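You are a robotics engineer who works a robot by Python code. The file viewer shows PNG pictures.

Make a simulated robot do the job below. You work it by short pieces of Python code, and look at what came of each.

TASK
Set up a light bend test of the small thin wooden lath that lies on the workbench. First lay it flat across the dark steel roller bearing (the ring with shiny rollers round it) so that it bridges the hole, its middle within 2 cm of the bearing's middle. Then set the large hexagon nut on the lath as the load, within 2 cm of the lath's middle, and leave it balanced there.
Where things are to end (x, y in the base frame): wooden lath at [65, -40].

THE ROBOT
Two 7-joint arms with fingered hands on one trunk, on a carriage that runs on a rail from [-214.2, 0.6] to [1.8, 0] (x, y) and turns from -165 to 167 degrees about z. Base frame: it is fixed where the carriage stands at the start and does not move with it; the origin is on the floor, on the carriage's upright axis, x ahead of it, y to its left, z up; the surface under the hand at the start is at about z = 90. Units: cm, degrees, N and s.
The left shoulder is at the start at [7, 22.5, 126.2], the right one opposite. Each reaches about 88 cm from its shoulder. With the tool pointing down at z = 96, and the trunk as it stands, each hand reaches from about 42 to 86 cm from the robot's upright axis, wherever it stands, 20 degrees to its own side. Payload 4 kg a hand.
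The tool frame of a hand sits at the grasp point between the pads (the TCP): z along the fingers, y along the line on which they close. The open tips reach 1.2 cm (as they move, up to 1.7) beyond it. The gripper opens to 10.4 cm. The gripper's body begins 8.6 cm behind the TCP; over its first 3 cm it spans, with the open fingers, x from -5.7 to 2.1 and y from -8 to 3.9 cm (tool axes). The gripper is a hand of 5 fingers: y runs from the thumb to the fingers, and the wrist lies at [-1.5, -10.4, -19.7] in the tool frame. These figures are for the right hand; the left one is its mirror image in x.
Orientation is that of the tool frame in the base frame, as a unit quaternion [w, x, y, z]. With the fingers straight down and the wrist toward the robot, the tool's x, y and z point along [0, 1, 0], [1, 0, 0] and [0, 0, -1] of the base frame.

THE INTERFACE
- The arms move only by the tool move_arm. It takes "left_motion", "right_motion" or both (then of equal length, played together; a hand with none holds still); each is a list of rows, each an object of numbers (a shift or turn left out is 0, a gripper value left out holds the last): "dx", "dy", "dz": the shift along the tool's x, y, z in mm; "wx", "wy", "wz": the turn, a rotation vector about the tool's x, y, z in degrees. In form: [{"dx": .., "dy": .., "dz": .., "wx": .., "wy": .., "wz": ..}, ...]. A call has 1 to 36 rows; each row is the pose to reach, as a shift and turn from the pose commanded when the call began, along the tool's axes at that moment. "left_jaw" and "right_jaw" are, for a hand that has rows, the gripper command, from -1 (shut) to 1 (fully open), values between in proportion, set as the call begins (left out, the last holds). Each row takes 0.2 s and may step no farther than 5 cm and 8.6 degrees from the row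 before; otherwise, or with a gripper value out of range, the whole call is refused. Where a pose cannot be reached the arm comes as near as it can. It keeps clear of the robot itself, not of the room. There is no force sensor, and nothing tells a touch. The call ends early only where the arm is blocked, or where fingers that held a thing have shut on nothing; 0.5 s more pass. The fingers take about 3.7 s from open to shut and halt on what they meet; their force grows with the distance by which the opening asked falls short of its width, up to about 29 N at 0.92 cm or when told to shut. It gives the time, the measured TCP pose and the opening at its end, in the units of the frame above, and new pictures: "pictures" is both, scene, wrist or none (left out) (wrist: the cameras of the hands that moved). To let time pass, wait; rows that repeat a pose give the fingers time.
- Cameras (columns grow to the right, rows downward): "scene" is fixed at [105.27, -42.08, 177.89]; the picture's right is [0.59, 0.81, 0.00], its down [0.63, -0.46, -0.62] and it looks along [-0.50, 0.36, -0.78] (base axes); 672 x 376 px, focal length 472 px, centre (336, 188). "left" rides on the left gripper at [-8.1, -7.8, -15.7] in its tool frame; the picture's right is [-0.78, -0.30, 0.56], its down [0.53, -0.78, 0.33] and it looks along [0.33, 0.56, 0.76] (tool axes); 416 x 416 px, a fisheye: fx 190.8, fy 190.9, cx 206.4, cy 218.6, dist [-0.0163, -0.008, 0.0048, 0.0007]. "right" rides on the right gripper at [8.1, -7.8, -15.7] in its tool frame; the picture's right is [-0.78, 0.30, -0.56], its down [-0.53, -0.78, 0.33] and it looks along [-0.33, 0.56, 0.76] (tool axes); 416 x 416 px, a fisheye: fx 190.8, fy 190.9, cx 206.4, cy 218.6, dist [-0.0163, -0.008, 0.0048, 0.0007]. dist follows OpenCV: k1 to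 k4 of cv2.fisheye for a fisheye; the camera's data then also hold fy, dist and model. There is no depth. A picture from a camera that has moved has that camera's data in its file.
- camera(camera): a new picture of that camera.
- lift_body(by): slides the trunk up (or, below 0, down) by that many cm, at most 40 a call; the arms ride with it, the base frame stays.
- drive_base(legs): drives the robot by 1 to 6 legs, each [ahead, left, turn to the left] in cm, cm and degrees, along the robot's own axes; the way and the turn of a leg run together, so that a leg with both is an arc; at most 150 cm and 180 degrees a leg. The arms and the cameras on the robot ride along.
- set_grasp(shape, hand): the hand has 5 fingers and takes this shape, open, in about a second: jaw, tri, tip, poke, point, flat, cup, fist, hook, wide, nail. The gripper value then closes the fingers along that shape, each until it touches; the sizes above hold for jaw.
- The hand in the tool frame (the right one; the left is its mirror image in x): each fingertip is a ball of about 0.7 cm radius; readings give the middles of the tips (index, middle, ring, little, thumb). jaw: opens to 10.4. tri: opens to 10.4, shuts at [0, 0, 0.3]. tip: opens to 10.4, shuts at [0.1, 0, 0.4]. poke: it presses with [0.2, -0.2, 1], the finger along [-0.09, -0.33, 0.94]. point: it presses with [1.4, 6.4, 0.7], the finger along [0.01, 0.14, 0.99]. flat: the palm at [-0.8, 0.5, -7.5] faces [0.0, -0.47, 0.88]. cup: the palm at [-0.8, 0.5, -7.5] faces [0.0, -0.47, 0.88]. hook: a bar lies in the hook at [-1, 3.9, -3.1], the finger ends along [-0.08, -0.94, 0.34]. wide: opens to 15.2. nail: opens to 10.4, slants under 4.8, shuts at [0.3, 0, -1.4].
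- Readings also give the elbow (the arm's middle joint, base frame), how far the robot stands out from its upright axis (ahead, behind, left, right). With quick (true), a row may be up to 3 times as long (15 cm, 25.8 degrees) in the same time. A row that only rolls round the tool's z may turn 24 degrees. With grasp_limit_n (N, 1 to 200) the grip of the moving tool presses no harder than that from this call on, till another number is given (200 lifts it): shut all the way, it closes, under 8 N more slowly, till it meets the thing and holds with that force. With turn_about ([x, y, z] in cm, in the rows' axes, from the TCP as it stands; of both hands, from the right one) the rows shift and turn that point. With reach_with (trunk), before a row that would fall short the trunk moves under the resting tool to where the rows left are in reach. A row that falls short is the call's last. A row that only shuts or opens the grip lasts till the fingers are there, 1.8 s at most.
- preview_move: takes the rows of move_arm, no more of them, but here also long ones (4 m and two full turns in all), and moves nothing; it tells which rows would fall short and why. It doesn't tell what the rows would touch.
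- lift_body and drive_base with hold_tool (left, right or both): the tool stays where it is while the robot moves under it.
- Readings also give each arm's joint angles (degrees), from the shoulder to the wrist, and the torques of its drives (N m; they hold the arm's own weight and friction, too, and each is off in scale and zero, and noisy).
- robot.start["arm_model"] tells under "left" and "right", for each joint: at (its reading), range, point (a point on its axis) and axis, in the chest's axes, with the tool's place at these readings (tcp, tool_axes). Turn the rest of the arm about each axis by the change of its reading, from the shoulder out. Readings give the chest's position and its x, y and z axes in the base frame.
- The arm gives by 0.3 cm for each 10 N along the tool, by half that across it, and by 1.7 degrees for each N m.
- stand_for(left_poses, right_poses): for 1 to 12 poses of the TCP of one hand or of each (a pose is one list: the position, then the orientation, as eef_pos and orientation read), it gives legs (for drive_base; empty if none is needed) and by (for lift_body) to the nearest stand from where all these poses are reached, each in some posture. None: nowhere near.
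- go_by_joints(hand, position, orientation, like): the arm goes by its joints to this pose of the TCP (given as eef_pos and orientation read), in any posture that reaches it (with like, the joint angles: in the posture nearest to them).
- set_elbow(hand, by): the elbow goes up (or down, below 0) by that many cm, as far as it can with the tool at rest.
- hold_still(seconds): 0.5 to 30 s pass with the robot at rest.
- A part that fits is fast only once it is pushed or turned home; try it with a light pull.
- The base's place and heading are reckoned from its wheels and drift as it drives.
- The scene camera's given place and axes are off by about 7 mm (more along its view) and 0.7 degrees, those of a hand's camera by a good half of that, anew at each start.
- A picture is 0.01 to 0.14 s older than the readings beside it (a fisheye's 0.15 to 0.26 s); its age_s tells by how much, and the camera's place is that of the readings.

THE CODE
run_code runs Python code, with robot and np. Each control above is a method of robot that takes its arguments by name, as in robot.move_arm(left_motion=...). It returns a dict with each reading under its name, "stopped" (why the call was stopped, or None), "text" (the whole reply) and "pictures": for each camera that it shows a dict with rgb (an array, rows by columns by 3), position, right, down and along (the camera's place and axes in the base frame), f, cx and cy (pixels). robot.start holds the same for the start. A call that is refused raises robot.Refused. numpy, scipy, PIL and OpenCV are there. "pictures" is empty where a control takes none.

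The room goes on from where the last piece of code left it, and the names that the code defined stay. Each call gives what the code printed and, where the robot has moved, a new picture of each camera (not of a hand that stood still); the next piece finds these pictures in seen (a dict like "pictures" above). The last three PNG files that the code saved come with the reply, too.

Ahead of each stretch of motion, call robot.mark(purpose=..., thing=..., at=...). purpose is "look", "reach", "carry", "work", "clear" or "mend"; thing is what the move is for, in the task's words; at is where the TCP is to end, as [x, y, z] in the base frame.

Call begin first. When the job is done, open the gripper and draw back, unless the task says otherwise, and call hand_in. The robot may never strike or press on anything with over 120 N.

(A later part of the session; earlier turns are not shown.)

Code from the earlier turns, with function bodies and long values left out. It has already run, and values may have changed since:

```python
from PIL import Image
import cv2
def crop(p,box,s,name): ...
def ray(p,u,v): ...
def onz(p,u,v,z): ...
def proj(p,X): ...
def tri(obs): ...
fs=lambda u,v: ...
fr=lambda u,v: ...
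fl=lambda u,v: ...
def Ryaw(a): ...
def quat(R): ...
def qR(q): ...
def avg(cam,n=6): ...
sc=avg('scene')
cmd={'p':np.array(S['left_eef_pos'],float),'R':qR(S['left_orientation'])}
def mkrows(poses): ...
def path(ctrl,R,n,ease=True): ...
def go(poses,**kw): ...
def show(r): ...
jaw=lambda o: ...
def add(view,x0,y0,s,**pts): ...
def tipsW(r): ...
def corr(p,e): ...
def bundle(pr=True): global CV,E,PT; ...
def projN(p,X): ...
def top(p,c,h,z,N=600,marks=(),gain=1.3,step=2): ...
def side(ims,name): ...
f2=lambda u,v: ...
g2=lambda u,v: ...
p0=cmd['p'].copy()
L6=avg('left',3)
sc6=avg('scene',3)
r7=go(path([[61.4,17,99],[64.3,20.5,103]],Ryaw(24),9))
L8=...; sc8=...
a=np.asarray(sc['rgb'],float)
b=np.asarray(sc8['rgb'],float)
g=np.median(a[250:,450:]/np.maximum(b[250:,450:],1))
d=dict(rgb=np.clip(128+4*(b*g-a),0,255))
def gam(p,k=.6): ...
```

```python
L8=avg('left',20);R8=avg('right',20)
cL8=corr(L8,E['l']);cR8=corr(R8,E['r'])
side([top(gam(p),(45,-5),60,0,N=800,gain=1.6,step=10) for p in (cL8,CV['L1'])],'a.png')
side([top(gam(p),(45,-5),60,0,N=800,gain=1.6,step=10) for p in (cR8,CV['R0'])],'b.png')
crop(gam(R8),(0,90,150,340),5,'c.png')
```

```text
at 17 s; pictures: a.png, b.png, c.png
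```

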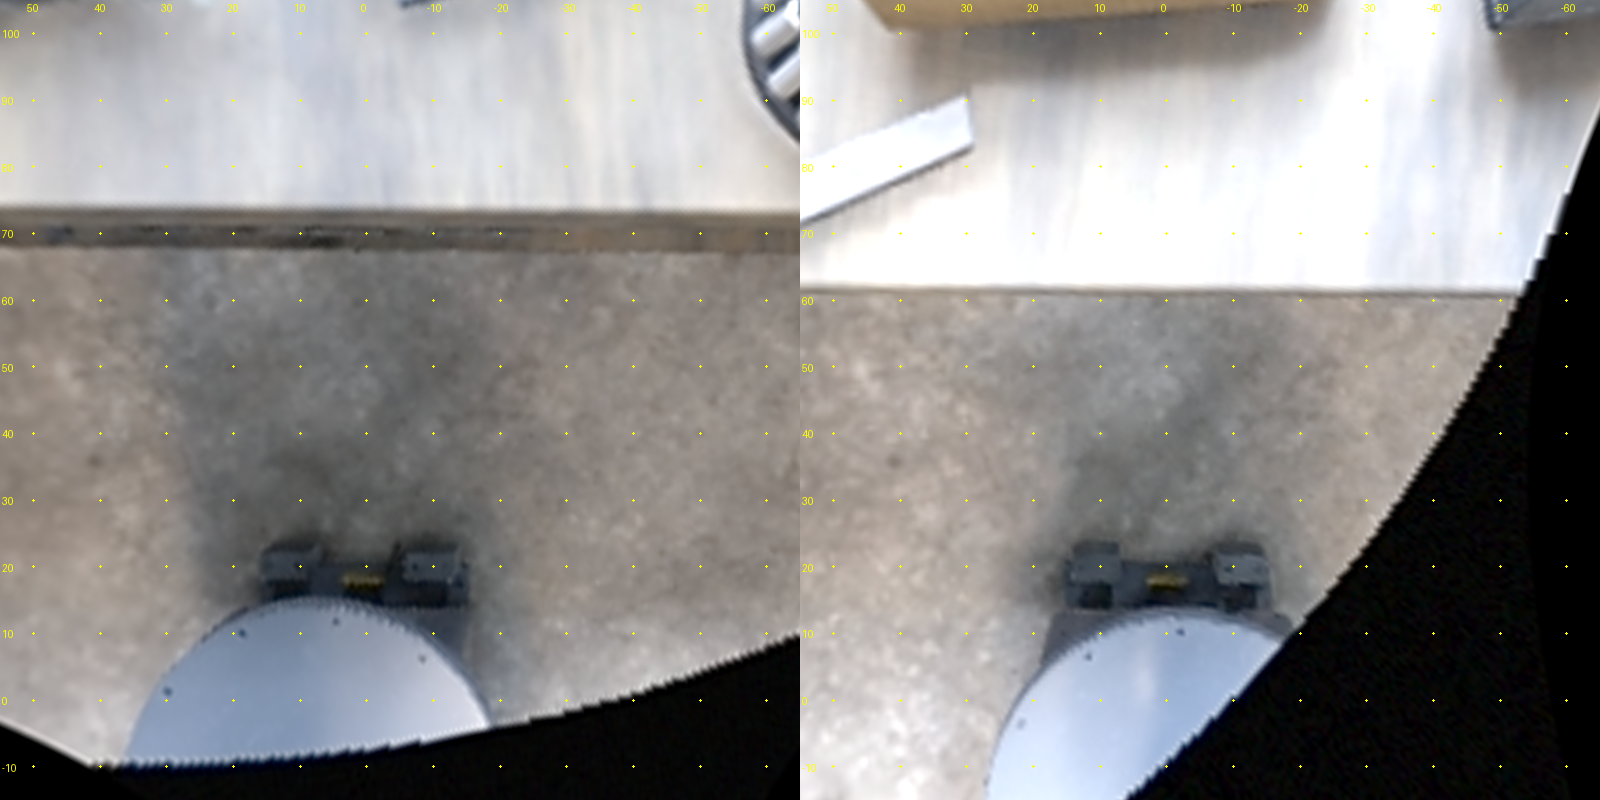

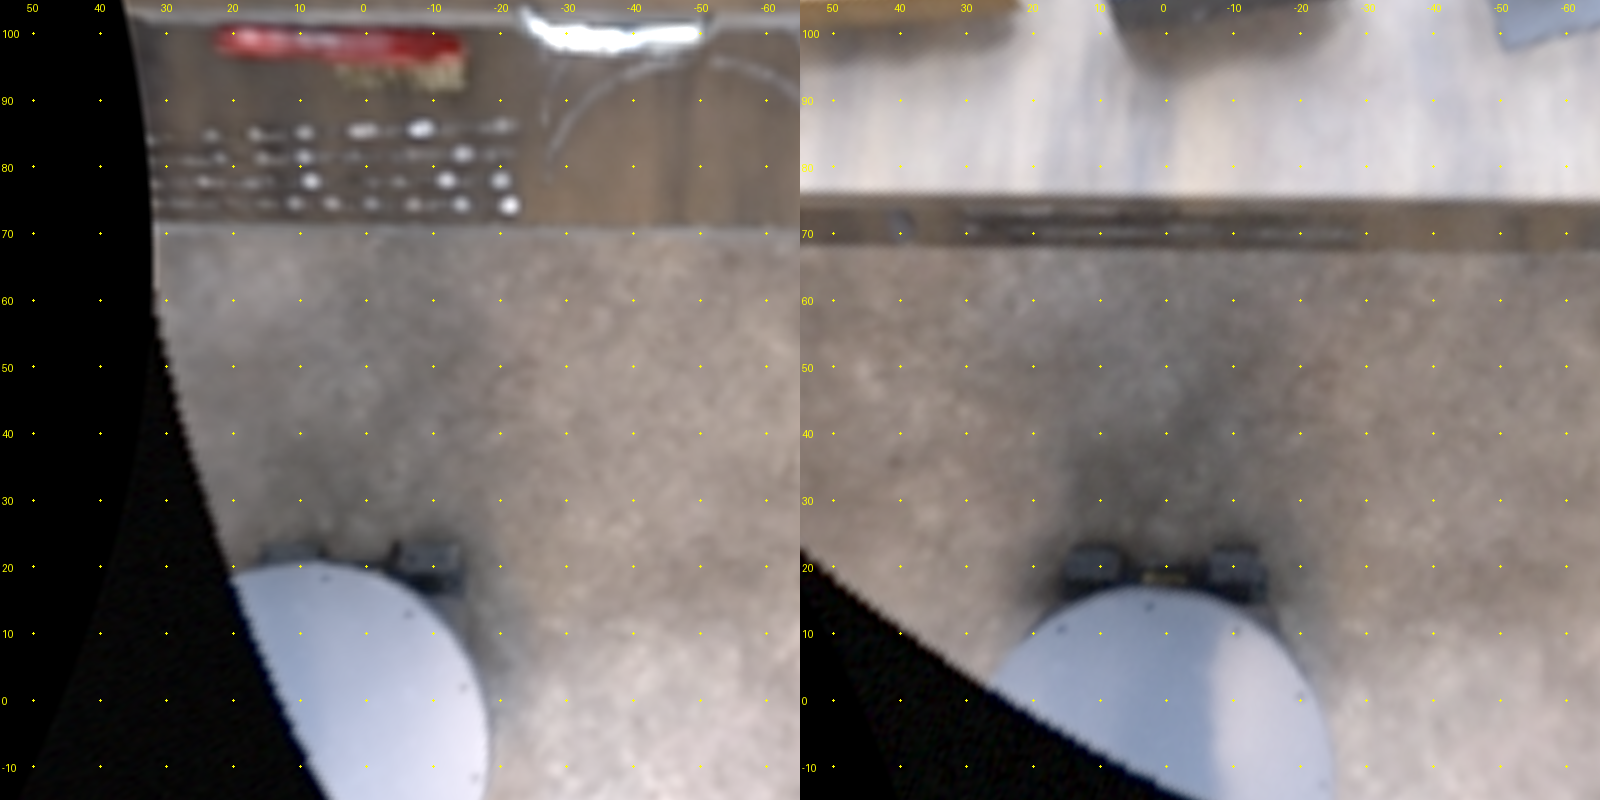

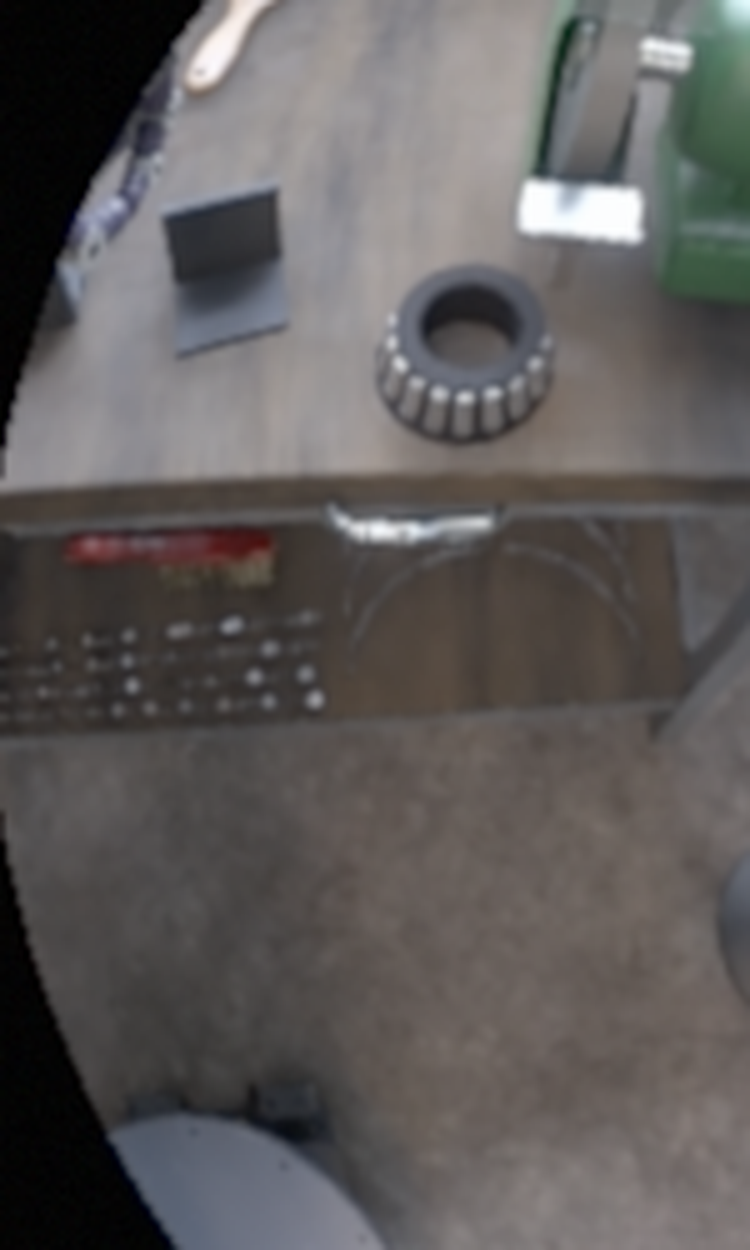

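```python
side([top(gam(p),(20,0),18,2,N=600,gain=2.4,step=4) for p in (cL8,CV['L1'],CV['L2'])],'a.png')
side([top(gam(p),(20,0),18,2,N=600,gain=2.4,step=4) for p in (cR8,CV['R0'],CV['L0'])],'b.png')
cS8=dict(CV['S'],rgb=sc8['rgb'])
side([top(gam(p),(68,-6),15,90.2,N=600,gain=1.4,step=4) for p in (cL8,cS8,CV['R0'])],'c.png')
```

```text
at 17 s; pictures: a.png, b.png, c.png
```

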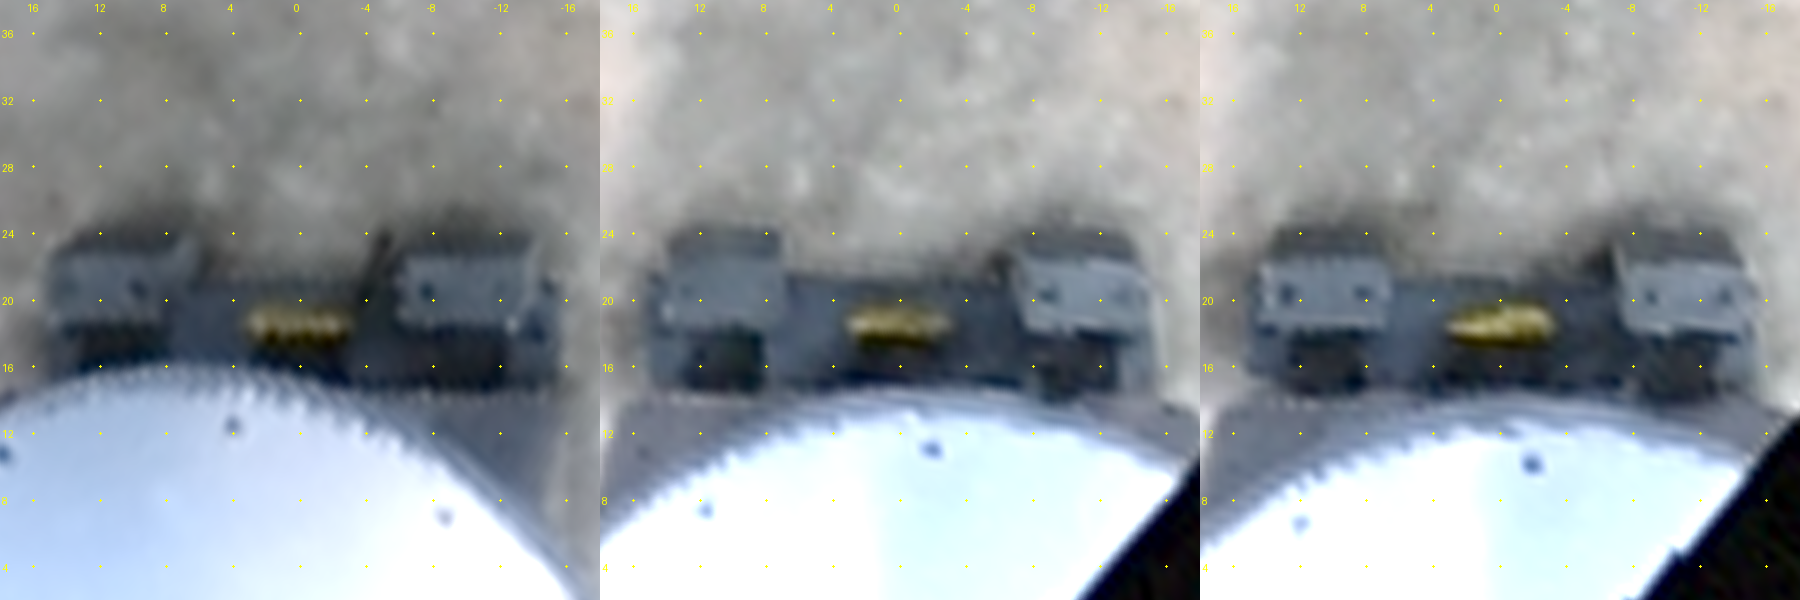

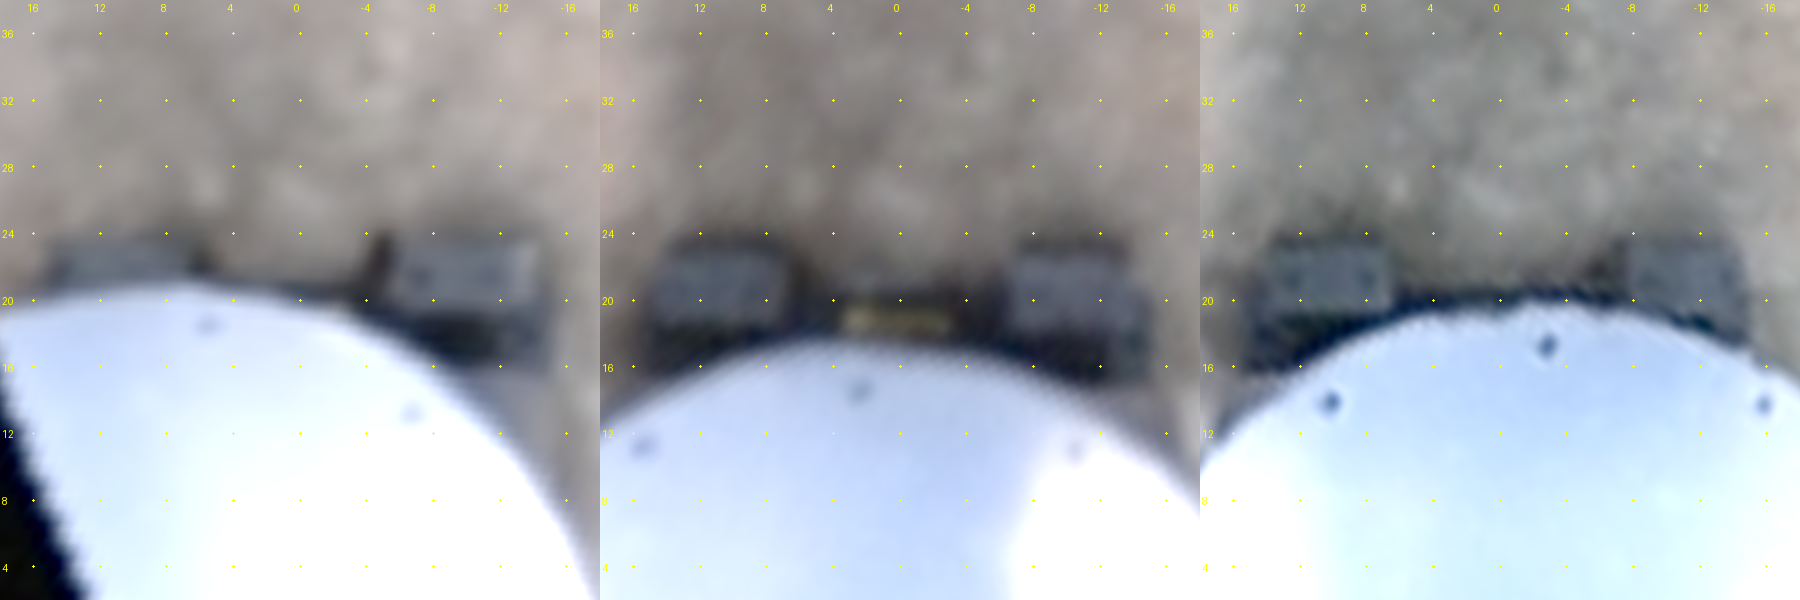

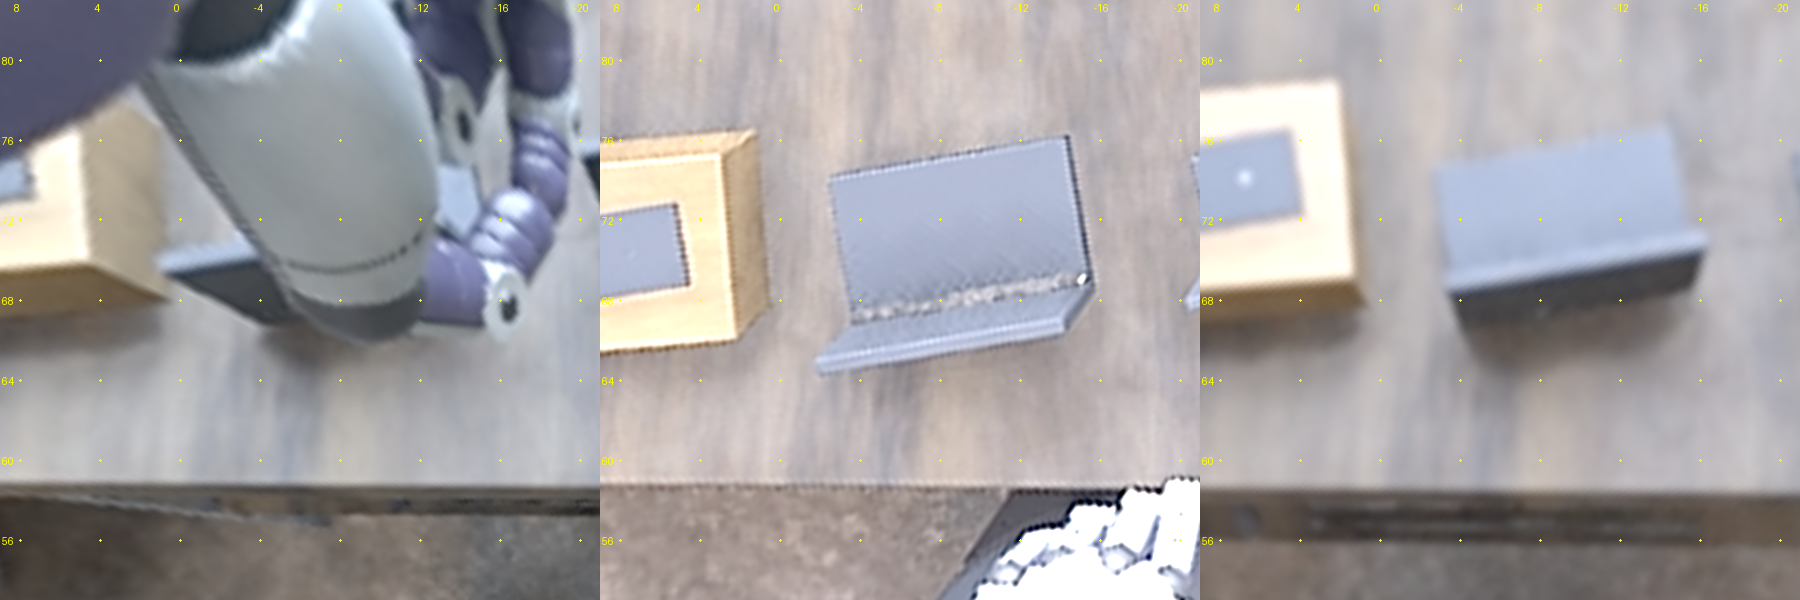

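```python
def cropim(p,c,h,s,lo=None,hi=None):
    a=np.asarray(p['rgb'],np.float32);x,y=int(c[0]),int(c[1]);a=a[max(y-h,0):y+h,max(x-h,0):x+h]
    lo=np.percentile(a,.5) if lo is None else lo;hi=np.percentile(a,70) if hi is None else hi
    a=cv2.resize(a,None,fx=s,fy=s,interpolation=cv2.INTER_CUBIC)
    return Image.fromarray(np.clip((a-lo)/(hi-lo)*255,0,255).astype(np.uint8))
X=[21,-4,0]
side([cropim(p,proj(p,X),20,15) for p in (cL8,cR8,CV['R0'])],'a.png')
side([top(gam(p),(30,50),50,0,N=600,gain=1.9,step=10) for p in (cL8,CV['L1'],CV['L0'])],'b.png')
side([cropim(cL8,(170,290),45,10,0,130),cropim(cR8,(22,145),22,20,0,160)],'c.png')
```

```text
at 17 s; pictures: a.png, b.png, c.png
```

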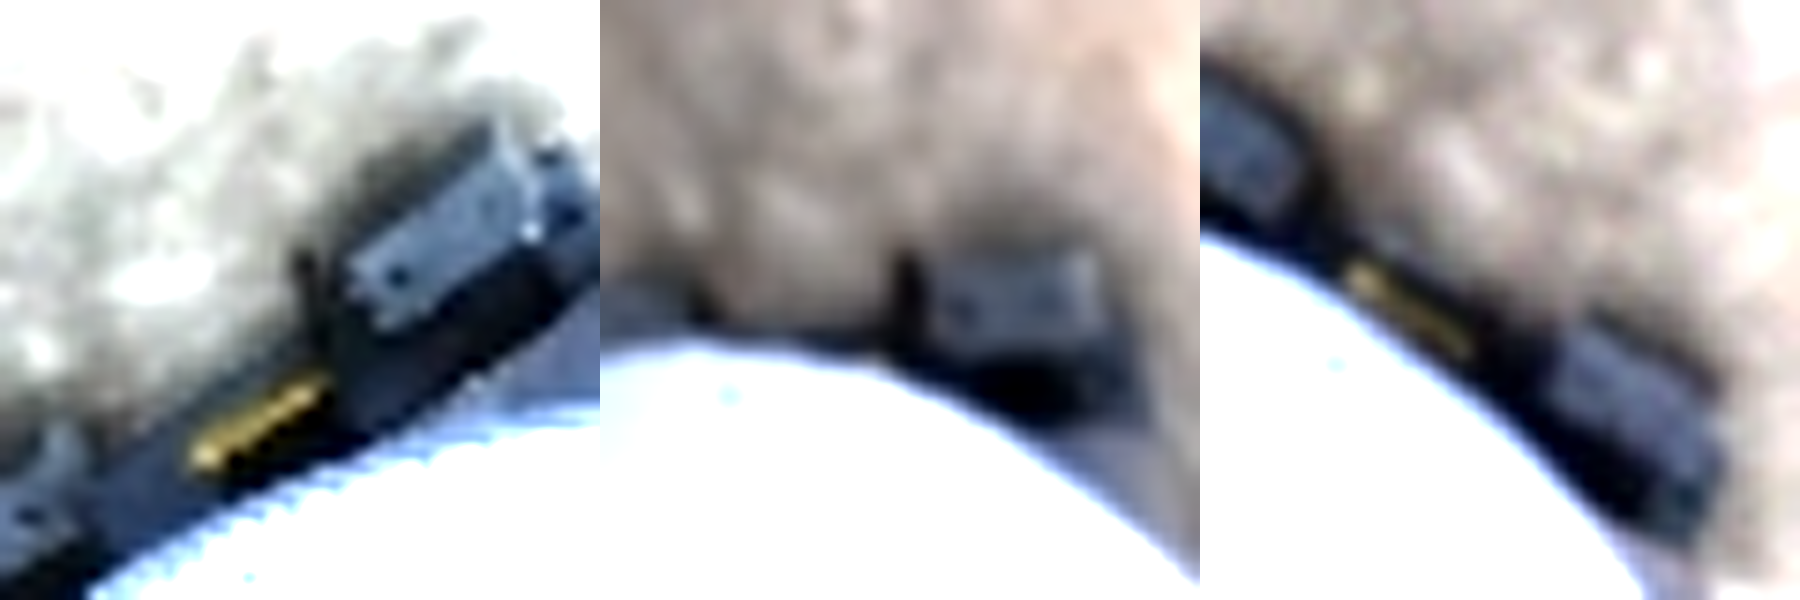

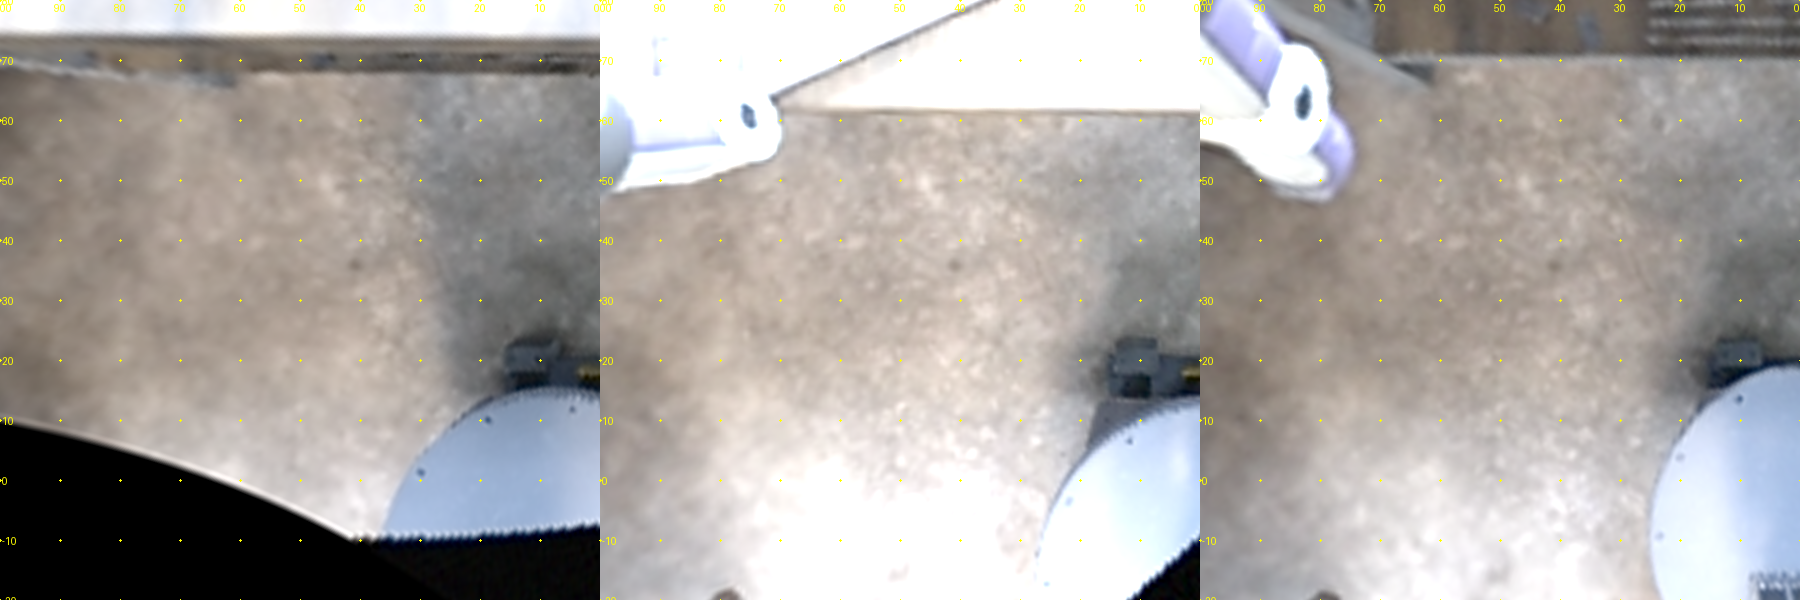

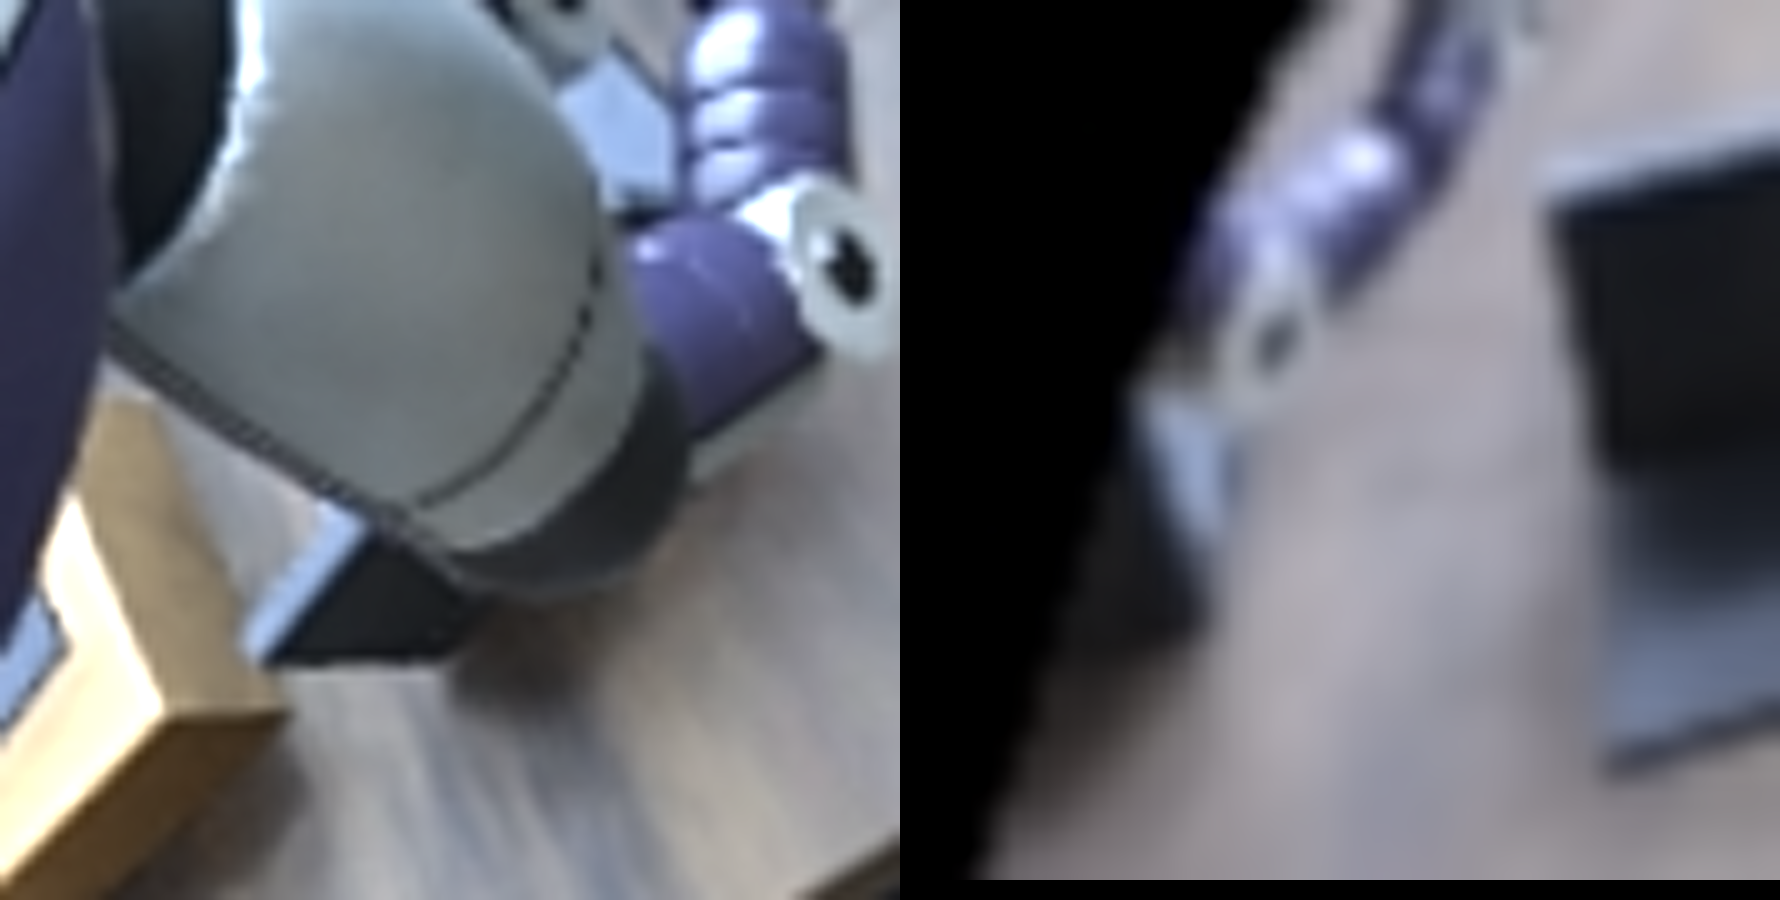

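```python
robot.mark(purpose='mend',thing='wooden lath',at=[20,-4,2])
h=np.radians(-37.7)
r9=robot.drive_base(legs=[[-36*np.cos(h),36*np.sin(h),0]]);print(r9['text'])
if r9['stopped'] is None and r9['left_eef_pos'][0]<35:
    r9=robot.lift_body(by=-40);print(r9['text'])
L9=avg('left',10);R9=avg('right',10);sc9=avg('scene')
cL9=corr(L9,E['l']);cR9=corr(R9,E['r']);cS9=dict(CV['S'],rgb=sc9['rgb'])
side([top(gam(p),(18,0),18,0.5,N=600,gain=2.0,step=4) for p in (cL9,cR9,cS9)],'a.png')
crop(gam(L9),(0,0,416,416),3,'b.png')
```

```text
time: 19.4
left_eef_pos: [27.4, -23.25, 103.02]
left_orientation: [-0.001, 0.787, 0.617, 0.0]
left_opening: 0.0
left_shape: nail
left_fingertips: [[-0.42, 0.46, -1.45], [0.74, -0.31, -5.46], [2.51, -0.62, -6.16], [3.63, -0.71, -6.67], [-0.2, -0.63, -1.47]]
left_joint angles: [89.9, 39.6, -95.6, 95.0, 52.5, -79.1, 85.0]
left_joint torques: [20.15, 0.5, 7.68, 0.25, -0.61, -0.02, 0.06]
left_elbow: [17.58, 12.55, 125.97]
right_eef_pos: [-0.91, -49.15, 119.11]
right_orientation: [0.0, 0.899, 0.439, 0.0]
right_opening: 10.37
right_shape: jaw
right_fingertips: [[0.62, 5.76, 0.26], [-1.09, 5.92, 0.36], [-2.79, 5.9, 0.01], [-4.31, 5.71, -1.92], [-0.01, -5.91, 0.13]]
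right_joint angles: [79.1, 39.5, -53.1, 107.1, -123.3, 101.1, -127.6]
right_joint torques: [21.09, 1.52, 4.23, 0.06, -0.66, -0.83, 0.19]
right_elbow: [-35.6, -54.82, 122.45]
trunk travel left (down, up): [-75.7, 18.3]
robot x, y, heading: [-35.82, 0.18, -37.7]
stands out: [69.2, 166.3, 49.6, 132.6]
chest position: [-35.87, -0.03, 126.14]
chest axes: [[0.7892, -0.6141, 0.0007], [0.6141, 0.7892, 0.0006], [-0.0009, 0.0, 1.0]]
time: 25.1
left_eef_pos: [27.4, -23.39, 63.17]
left_orientation: [-0.001, 0.787, 0.617, 0.0]
left_opening: 0.0
left_shape: nail
left_fingertips: [[-0.42, 0.46, -1.45], [0.74, -0.31, -5.46], [2.51, -0.62, -6.16], [3.63, -0.71, -6.67], [-0.21, -0.75, -1.63]]
left_joint angles: [89.9, 39.6, -95.6, 95.1, 52.5, -79.1, 85.1]
left_joint torques: [19.34, -0.08, 7.58, -0.09, -0.62, 0.08, 0.04]
left_elbow: [17.69, 12.74, 86.18]
right_eef_pos: [-0.85, -49.07, 79.01]
right_orientation: [0.0, 0.899, 0.439, 0.0]
right_opening: 10.37
right_shape: jaw
right_fingertips: [[0.62, 5.76, 0.26], [-1.09, 5.92, 0.36], [-2.79, 5.9, 0.01], [-4.31, 5.71, -1.92], [-0.01, -5.91, 0.13]]
right_joint angles: [79.0, 39.5, -52.9, 107.2, -123.4, 101.2, -127.7]
right_joint torques: [20.67, 1.18, 3.89, -0.36, -0.79, -0.89, 0.25]
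right_elbow: [-35.23, -54.74, 82.3]
trunk travel left (down, up): [-35.7, 58.3]
robot x, y, heading: [-35.83, 0.17, -37.7]
stands out: [69.2, 166.3, 49.7, 132.6]
chest position: [-35.8, 0.06, 86.31]
chest axes: [[0.7893, -0.6141, 0.0003], [0.6141, 0.7893, 0.0], [-0.0003, 0.0002, 1.0]]
at 25 s; pictures: scene, right, left, a.png, b.png
```

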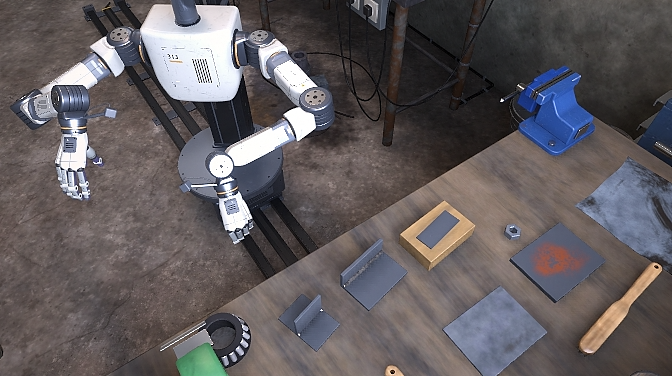

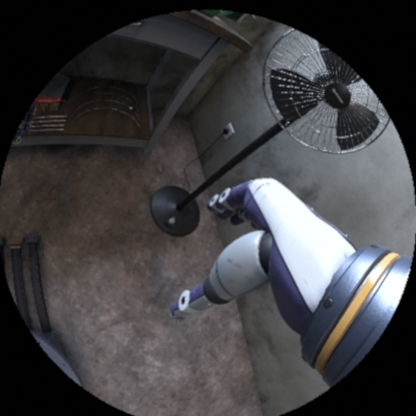

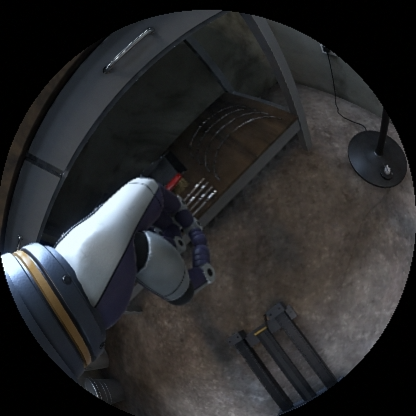

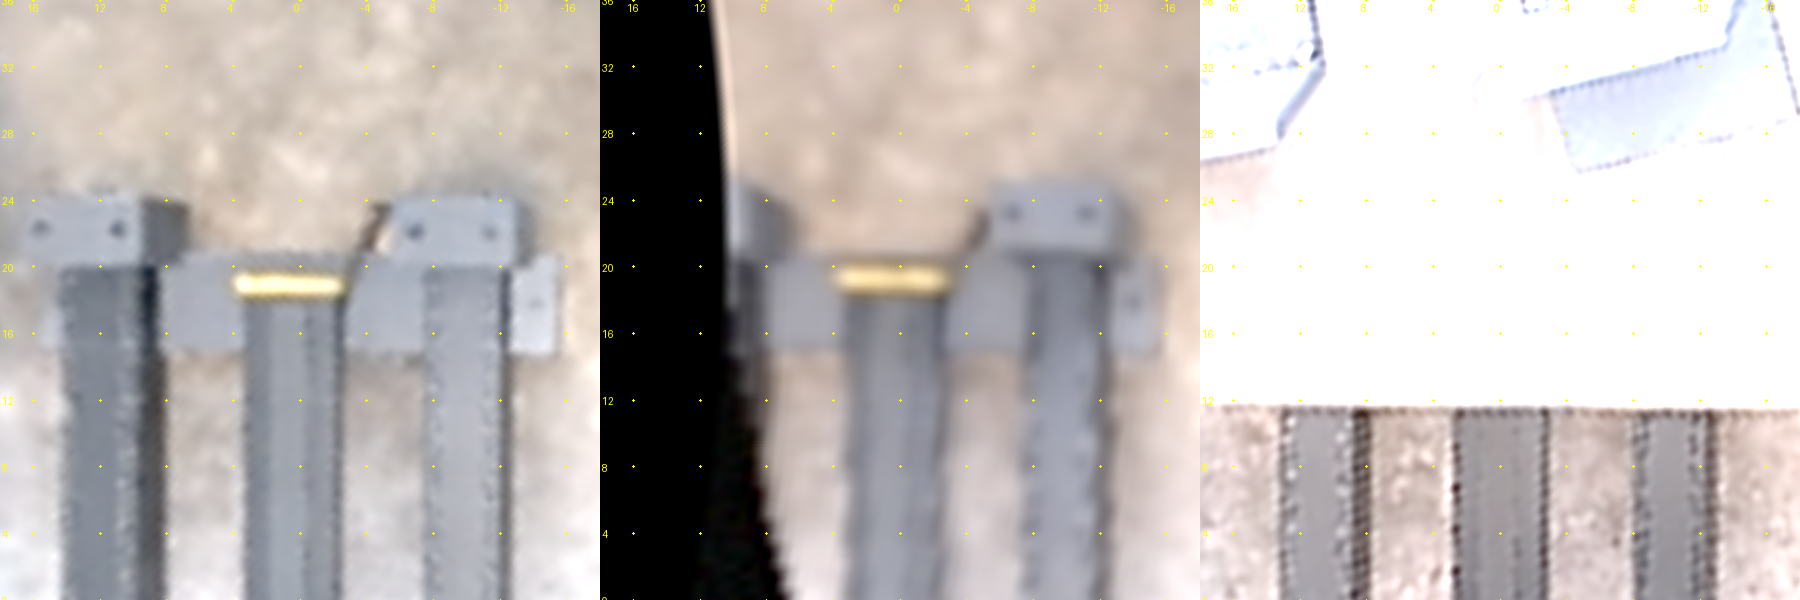

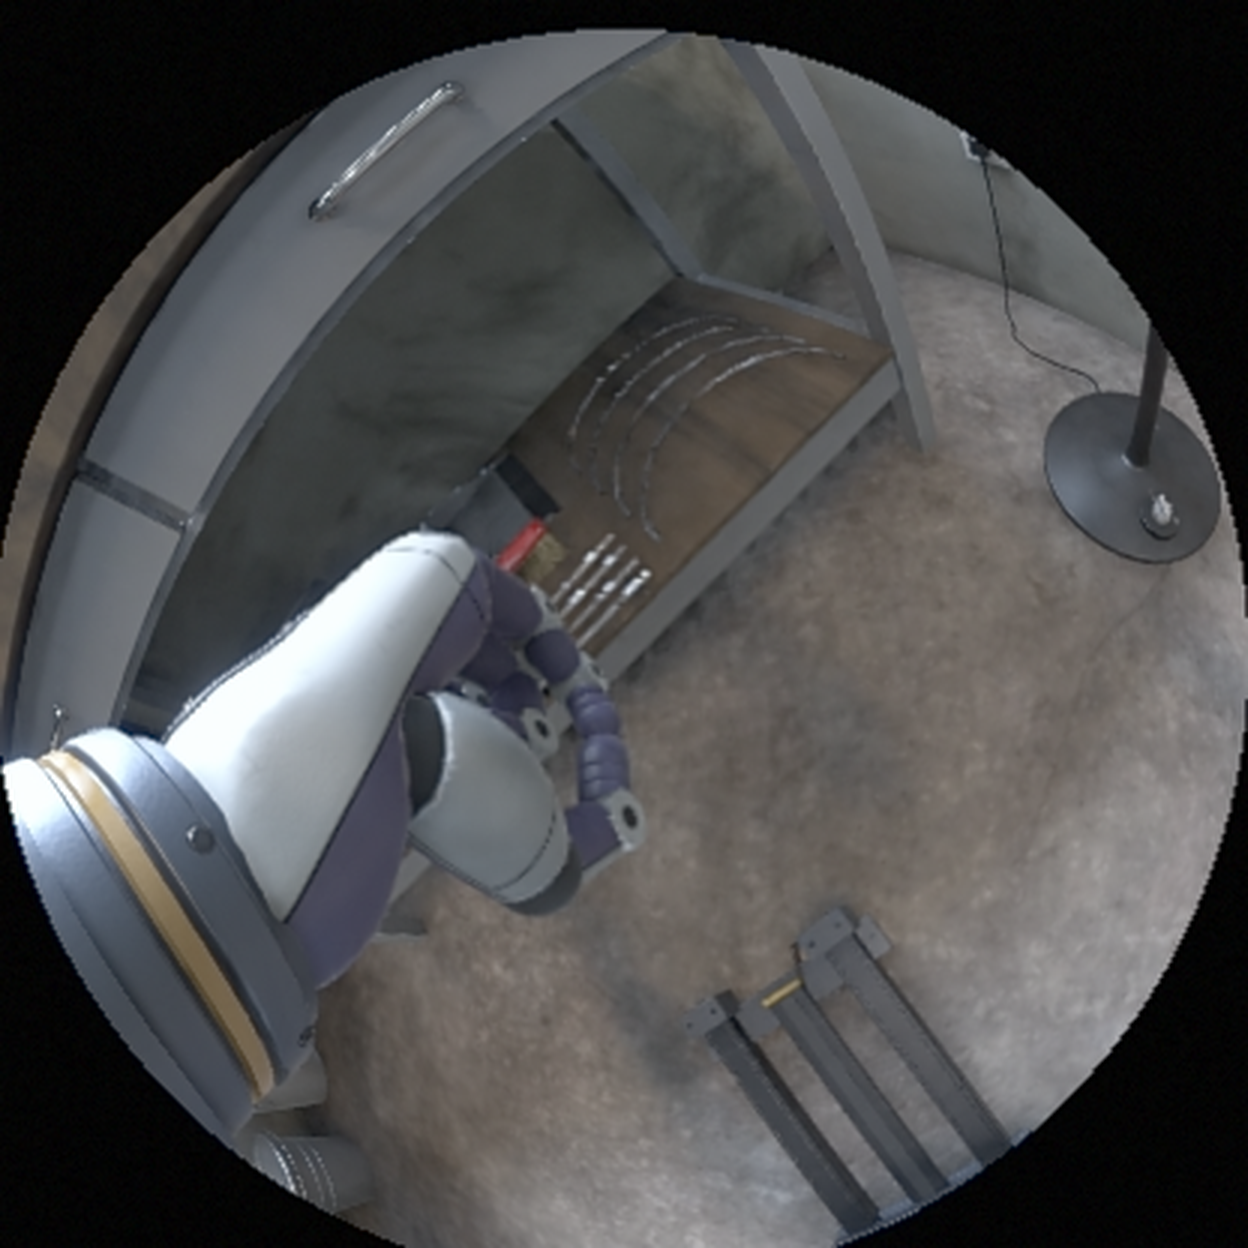

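```python
r10=robot.lift_body(by=-32);show(r10)
def sync(r): cmd['p'],cmd['R']=np.array(r['left_eef_pos'],float),qR(r['left_orientation'])
sync(r10)
L10=avg('left',10);cL10=corr(L10,E['l'])
side([top(gam(cL10),(19,-3),12,0.5,N=700,gain=1.7,step=2),cropim(cL10,proj(cL10,[20,-4,0]),35,10,0,110)],'a.png')
for yw in (-110,70):
    ps=path([[24,-6,28],[21,-4,12]],Ryaw(yw),18)+[(np.array([21,-4,z]),Ryaw(yw)) for z in (9,6,4,2,1,0,-.5)]
    print(yw,robot.preview_move(left_motion=mkrows(ps))['text'])
```

```text
time: 29.9
left_eef_pos: [27.48, -23.35, 30.94]
left_orientation: [-0.001, 0.787, 0.617, -0.001]
left_opening: 0.0
left_shape: nail
left_fingertips: [[-0.42, 0.46, -1.45], [0.74, -0.31, -5.46], [2.51, -0.62, -6.16], [3.63, -0.71, -6.67], [-0.21, -0.75, -1.63]]
left_joint angles: [90.0, 39.6, -95.8, 95.1, 52.6, -79.1, 85.1]
left_joint torques: [19.33, -0.15, 7.75, -0.09, -0.62, 0.08, 0.05]
left_elbow: [17.47, 12.64, 53.99]
trunk travel left (down, up): [-3.7, 90.3]
robot x, y, heading: [-35.83, 0.17, -37.7]
stands out: [69.2, 166.3, 49.7, 132.6]
chest position: [-35.81, 0.09, 54.22] 
stopped: None
-110 every row is in reach
left fingertips at the last pose, as now bent (base frame): [[20.5, -4.2, 1.0], [21.8, -3.9, 5.0], [23.5, -4.2, 5.7], [24.6, -4.5, 6.3], [21.1, -3.1, 1.2]]
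70 every row is in reach
left fingertips at the last pose, as now bent (base frame): [[21.5, -3.7, 1.0], [20.1, -4.0, 5.0], [18.4, -3.7, 5.7], [17.4, -3.4, 6.3], [20.9, -4.8, 1.2]]
at 30 s; pictures: scene, right, left, a.png
```

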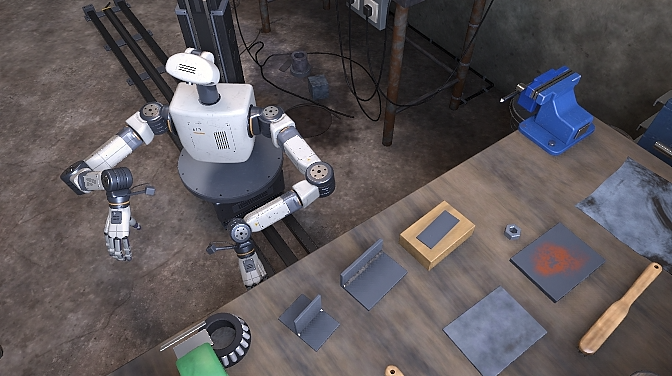

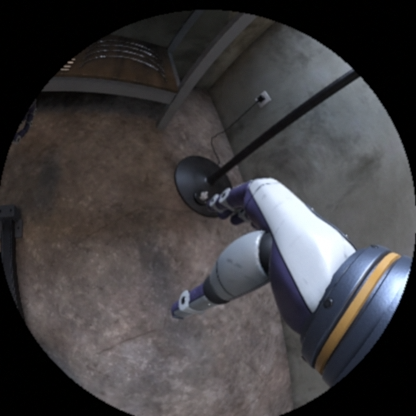

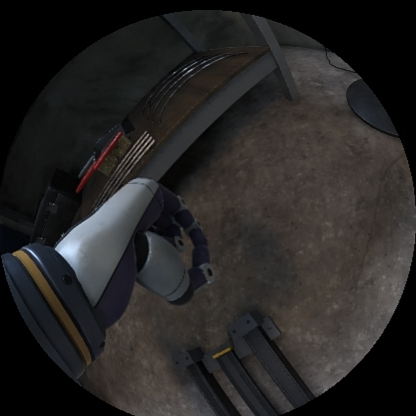

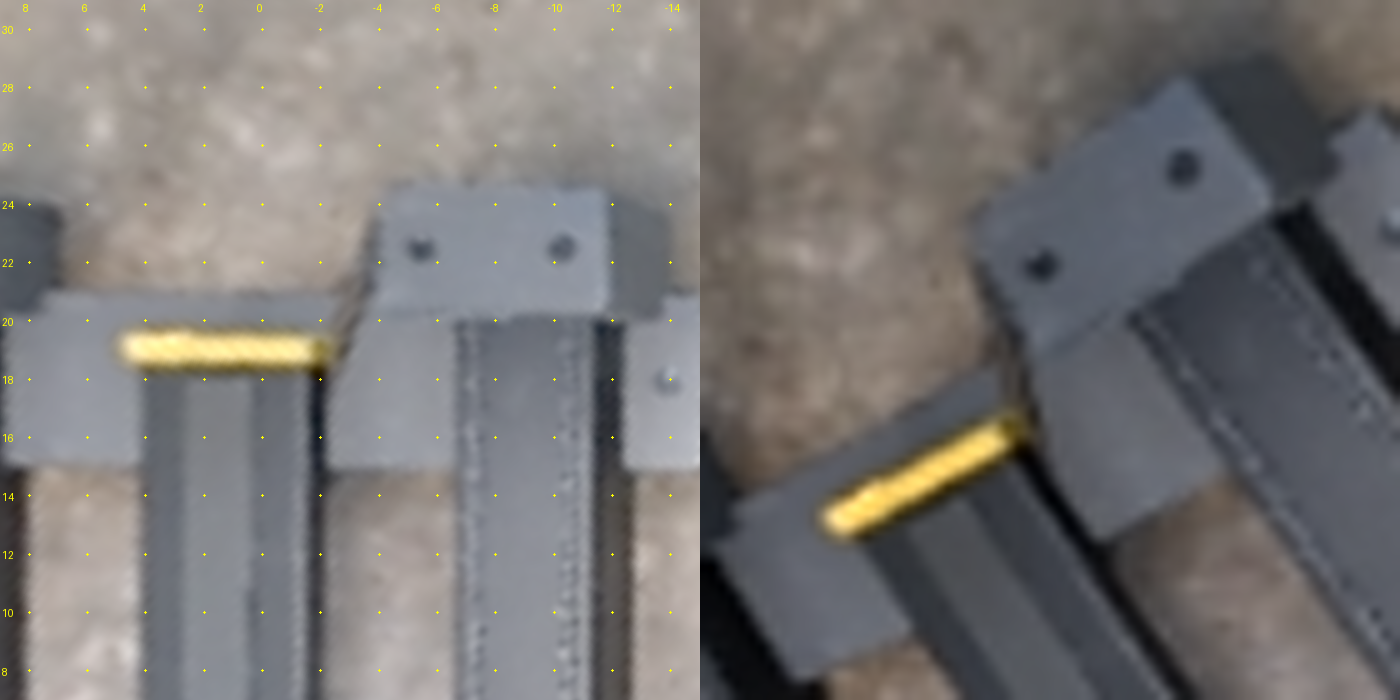

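```python
r11=go(path([[24,-8,28],[21.5,-4.2,12]],Ryaw(-110),18),left_jaw=jaw(2.0))
L11=avg('left',12);cL11=corr(L11,E['l'])
crop(gam(L11),(0,0,416,416),3,'a.png')
side([top(gam(cL11),(19,-3),10,1.4,N=700,gain=1.7,step=2),top(gam(cL10),(19,-3),10,1.4,N=700,gain=1.7,step=2)],'b.png')
```

```text
time: 33.9
left_eef_pos: [21.42, -4.22, 12.13]
left_orientation: [0.002, 0.985, -0.173, -0.002]
left_opening: 2.09
left_shape: nail
left_fingertips: [[-0.34, 1.87, -1.43], [0.8, -0.34, -4.67], [2.52, -0.58, -5.52], [3.71, -0.98, -6.12], [-0.29, -1.8, -1.45]]
left_joint angles: [67.2, 67.4, -99.1, 91.1, 121.2, -40.0, -72.7]
left_joint torques: [13.72, 4.0, 7.07, 1.38, 0.68, 0.04, 0.01]
left_elbow: [13.07, 29.61, 47.95]
left joints allow a turn about the tool's z of: [140.0, -20.0]
trunk travel left (down, up): [-3.7, 90.3]
robot x, y, heading: [-35.83, 0.17, -37.7]
stands out: [65.4, 166.3, 59.7, 132.6]
chest position: [-35.71, 0.01, 54.18] 
stopped: None
at 34 s; pictures: scene, left, a.png, b.png
```

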